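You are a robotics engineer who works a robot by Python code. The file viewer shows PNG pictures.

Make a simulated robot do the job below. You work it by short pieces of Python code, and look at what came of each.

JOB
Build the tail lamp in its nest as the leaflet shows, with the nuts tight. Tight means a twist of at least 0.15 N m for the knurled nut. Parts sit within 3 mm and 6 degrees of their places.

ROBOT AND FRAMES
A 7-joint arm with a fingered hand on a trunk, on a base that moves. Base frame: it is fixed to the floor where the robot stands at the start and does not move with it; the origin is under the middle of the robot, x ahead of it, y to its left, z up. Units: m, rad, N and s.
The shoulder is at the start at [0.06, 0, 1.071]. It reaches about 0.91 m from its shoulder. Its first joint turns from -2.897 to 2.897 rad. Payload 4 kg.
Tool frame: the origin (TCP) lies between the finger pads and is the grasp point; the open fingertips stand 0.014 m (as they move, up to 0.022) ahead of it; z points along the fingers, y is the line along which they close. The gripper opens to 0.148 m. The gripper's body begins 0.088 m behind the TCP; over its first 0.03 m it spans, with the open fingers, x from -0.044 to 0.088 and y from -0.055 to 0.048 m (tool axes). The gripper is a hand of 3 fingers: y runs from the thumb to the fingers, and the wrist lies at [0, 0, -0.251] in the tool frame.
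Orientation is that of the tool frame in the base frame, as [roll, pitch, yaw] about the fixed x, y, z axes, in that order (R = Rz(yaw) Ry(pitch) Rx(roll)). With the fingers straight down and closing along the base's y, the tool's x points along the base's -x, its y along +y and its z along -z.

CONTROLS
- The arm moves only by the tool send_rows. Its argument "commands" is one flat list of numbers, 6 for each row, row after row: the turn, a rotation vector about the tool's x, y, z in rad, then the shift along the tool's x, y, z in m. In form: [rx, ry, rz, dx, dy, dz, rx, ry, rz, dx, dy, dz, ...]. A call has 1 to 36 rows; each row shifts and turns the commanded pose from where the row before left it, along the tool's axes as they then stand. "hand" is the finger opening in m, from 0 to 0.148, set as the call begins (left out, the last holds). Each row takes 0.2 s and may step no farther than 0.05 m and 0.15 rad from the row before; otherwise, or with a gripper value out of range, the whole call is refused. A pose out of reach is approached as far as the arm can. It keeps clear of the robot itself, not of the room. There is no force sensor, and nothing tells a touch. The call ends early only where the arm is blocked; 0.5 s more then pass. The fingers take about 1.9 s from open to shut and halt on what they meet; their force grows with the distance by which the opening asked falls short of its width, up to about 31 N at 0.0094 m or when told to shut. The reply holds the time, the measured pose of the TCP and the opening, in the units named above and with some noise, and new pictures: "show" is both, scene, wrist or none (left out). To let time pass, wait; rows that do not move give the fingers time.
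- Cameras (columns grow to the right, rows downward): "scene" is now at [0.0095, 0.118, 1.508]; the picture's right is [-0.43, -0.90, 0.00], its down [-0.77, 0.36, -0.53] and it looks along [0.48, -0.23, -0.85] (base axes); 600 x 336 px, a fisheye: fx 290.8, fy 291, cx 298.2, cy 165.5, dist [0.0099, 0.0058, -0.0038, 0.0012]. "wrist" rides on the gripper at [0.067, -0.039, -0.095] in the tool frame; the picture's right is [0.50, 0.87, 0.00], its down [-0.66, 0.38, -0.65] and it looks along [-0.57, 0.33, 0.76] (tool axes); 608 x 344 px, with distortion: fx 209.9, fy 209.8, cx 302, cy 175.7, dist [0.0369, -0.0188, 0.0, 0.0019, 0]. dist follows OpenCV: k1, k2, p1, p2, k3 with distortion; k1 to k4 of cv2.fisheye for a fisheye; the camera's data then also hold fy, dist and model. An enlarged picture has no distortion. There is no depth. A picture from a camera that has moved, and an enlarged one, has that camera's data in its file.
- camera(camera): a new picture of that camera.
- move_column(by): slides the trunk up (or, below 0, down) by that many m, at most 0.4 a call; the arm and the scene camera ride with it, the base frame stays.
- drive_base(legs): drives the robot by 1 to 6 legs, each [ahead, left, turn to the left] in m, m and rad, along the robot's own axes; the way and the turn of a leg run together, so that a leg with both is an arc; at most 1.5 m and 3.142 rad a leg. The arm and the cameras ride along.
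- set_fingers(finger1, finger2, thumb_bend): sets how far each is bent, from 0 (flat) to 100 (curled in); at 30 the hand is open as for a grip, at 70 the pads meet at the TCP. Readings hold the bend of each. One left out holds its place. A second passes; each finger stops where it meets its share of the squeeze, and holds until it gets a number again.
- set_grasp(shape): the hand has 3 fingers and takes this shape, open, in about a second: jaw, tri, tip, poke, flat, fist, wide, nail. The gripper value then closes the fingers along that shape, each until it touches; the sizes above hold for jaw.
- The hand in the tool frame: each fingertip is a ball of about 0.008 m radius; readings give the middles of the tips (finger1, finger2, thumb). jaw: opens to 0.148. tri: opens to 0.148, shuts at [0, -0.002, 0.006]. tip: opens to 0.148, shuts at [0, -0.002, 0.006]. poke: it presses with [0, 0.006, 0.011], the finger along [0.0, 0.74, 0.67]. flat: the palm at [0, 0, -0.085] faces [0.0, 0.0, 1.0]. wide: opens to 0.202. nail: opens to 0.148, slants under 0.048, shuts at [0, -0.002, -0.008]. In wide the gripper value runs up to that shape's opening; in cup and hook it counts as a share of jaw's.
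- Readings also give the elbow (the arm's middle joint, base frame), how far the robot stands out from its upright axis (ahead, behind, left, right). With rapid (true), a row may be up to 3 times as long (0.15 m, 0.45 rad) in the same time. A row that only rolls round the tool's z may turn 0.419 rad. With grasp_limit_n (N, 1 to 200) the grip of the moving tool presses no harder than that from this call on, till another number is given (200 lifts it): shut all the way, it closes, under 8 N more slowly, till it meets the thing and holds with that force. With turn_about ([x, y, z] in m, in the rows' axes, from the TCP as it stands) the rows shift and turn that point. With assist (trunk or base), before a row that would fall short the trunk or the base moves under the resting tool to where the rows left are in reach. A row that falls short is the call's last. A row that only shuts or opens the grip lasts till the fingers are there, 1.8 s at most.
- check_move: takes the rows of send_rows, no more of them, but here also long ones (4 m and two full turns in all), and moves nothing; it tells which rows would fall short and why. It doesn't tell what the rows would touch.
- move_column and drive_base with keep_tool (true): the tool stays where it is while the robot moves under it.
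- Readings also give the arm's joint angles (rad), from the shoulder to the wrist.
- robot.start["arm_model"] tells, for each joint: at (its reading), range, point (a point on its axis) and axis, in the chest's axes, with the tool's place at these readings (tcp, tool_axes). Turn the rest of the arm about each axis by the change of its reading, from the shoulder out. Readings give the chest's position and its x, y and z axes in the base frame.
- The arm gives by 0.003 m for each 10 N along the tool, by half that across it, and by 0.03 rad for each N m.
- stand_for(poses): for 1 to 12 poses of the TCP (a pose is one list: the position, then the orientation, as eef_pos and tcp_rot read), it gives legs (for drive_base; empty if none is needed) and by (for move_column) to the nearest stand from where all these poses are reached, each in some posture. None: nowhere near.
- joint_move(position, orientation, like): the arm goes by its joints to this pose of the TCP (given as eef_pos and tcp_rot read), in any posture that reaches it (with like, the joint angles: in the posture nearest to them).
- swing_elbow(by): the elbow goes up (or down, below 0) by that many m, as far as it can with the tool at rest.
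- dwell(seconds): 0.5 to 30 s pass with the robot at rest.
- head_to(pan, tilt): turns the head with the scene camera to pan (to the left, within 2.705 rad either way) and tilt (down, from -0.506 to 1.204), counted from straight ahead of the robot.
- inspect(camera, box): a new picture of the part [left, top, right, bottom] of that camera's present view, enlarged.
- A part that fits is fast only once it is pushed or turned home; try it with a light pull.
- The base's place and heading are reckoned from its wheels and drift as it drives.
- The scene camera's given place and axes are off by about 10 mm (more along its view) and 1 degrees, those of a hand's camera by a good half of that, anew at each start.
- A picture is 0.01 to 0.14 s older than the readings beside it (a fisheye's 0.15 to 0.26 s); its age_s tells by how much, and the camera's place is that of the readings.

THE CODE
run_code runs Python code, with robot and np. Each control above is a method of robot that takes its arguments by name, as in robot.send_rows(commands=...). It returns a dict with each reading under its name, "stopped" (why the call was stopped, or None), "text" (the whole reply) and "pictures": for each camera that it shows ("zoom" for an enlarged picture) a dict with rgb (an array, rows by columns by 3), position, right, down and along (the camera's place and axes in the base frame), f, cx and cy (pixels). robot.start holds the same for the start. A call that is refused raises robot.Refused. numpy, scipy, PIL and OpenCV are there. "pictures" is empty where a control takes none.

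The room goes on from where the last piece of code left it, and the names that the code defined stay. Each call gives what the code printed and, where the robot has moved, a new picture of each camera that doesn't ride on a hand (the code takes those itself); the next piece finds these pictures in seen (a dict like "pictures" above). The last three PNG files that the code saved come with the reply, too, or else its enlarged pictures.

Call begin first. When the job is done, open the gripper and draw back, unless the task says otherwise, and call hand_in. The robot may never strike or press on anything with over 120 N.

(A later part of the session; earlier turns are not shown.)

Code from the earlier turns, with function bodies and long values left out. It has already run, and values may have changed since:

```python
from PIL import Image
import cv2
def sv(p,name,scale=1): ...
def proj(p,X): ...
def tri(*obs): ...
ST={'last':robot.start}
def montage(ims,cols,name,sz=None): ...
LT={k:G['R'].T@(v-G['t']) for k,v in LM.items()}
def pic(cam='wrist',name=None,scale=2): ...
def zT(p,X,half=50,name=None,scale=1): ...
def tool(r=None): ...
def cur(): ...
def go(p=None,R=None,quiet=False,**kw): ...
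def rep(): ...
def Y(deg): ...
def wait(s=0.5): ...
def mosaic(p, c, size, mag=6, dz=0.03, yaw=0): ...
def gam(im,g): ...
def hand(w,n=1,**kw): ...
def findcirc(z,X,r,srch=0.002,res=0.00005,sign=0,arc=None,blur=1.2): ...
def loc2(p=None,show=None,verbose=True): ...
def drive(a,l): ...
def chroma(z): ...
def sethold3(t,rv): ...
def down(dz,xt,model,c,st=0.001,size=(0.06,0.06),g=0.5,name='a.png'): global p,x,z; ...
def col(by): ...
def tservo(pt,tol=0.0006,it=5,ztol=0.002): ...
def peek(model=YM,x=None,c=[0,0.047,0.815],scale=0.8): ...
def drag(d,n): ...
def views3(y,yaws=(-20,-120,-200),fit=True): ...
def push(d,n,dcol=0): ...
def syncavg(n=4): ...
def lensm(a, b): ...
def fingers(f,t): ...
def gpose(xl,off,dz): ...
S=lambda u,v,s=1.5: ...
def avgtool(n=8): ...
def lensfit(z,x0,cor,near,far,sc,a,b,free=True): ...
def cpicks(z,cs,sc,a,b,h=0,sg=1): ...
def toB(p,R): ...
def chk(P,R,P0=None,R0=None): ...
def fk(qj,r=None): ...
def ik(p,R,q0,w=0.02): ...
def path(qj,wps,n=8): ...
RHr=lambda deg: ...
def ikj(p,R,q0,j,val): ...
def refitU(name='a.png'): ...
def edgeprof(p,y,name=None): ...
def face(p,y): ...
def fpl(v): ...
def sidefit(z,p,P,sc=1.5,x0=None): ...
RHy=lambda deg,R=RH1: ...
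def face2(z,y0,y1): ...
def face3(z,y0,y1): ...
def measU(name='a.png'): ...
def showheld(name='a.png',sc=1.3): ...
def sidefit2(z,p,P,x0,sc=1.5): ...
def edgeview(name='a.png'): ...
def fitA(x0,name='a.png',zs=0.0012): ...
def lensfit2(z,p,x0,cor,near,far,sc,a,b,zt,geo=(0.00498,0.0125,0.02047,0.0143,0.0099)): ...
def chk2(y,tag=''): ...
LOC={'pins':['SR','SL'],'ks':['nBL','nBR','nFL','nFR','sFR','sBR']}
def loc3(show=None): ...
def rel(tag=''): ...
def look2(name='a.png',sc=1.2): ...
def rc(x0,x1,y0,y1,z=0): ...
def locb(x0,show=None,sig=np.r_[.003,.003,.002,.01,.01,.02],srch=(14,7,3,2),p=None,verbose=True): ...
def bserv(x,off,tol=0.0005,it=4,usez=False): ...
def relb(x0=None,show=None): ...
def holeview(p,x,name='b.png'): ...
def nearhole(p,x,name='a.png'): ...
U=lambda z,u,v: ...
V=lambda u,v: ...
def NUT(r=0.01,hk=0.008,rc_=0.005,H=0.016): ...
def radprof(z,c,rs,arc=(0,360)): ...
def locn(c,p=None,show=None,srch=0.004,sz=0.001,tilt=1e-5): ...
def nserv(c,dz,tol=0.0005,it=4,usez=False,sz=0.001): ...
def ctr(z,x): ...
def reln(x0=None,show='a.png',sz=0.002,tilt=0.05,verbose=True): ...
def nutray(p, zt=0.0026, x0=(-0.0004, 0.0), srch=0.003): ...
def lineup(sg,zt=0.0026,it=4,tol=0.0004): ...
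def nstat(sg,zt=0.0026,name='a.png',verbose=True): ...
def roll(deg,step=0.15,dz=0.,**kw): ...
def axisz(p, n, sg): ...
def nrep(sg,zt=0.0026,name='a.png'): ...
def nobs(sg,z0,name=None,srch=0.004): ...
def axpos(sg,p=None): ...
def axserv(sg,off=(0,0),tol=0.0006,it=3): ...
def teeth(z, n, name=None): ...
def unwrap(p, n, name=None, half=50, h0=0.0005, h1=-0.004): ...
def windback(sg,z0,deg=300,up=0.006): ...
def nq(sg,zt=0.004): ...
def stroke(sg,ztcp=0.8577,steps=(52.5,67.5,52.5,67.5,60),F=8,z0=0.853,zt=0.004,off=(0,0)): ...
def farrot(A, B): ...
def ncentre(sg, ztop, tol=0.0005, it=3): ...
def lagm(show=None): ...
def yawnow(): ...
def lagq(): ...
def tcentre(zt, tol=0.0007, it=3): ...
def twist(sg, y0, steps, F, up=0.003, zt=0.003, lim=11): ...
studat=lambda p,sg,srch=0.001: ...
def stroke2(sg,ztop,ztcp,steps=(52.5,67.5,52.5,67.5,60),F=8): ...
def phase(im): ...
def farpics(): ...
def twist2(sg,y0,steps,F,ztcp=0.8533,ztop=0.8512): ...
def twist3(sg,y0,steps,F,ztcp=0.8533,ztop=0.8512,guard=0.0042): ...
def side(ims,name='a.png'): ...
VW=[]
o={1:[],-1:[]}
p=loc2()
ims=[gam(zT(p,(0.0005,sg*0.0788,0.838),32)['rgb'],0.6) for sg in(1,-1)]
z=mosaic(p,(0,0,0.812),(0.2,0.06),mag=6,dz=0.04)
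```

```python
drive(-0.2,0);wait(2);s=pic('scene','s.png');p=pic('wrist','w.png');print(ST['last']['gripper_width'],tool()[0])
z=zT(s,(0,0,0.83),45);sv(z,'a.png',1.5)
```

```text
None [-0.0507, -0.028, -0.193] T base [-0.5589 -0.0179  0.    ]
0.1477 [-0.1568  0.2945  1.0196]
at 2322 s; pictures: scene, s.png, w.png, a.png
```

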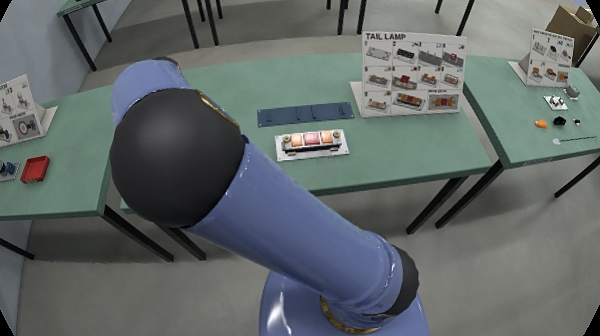

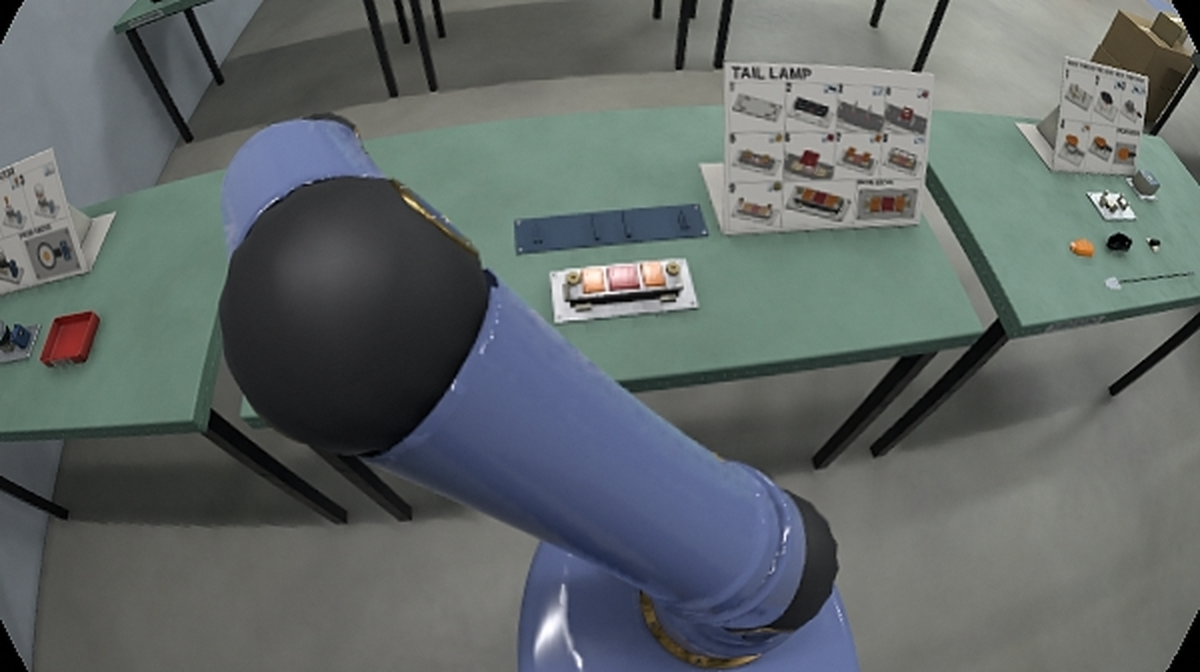

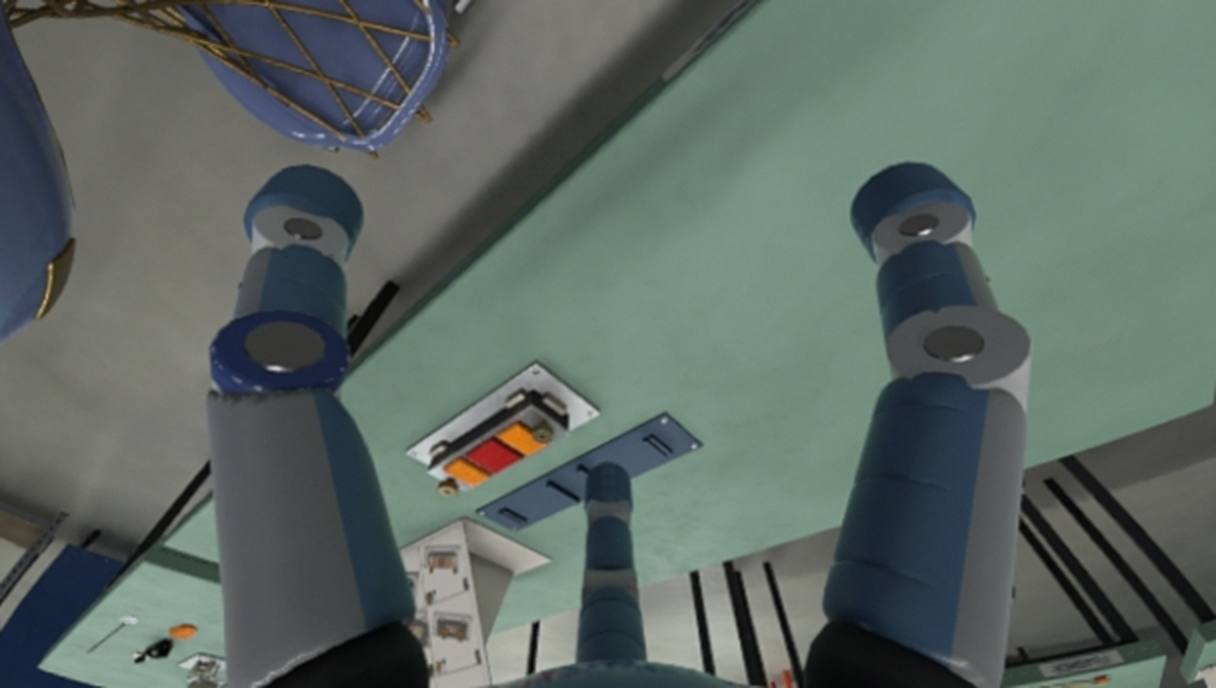

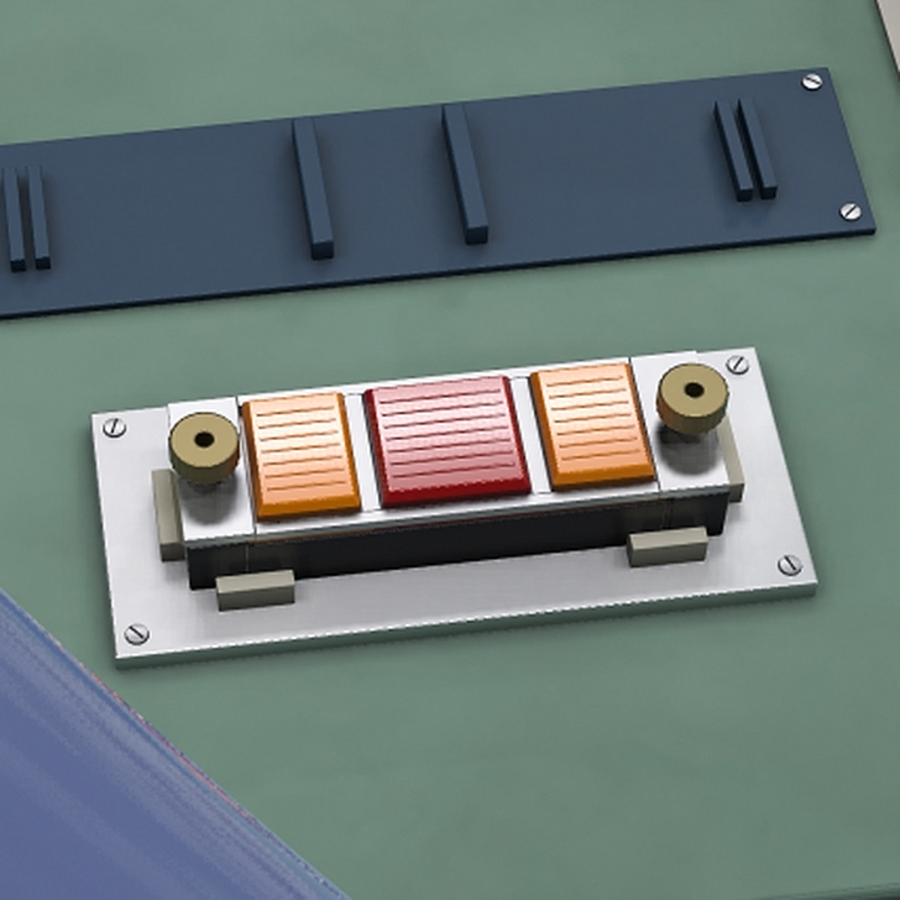

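Request:
hand_in()

```text
Handed in.
```

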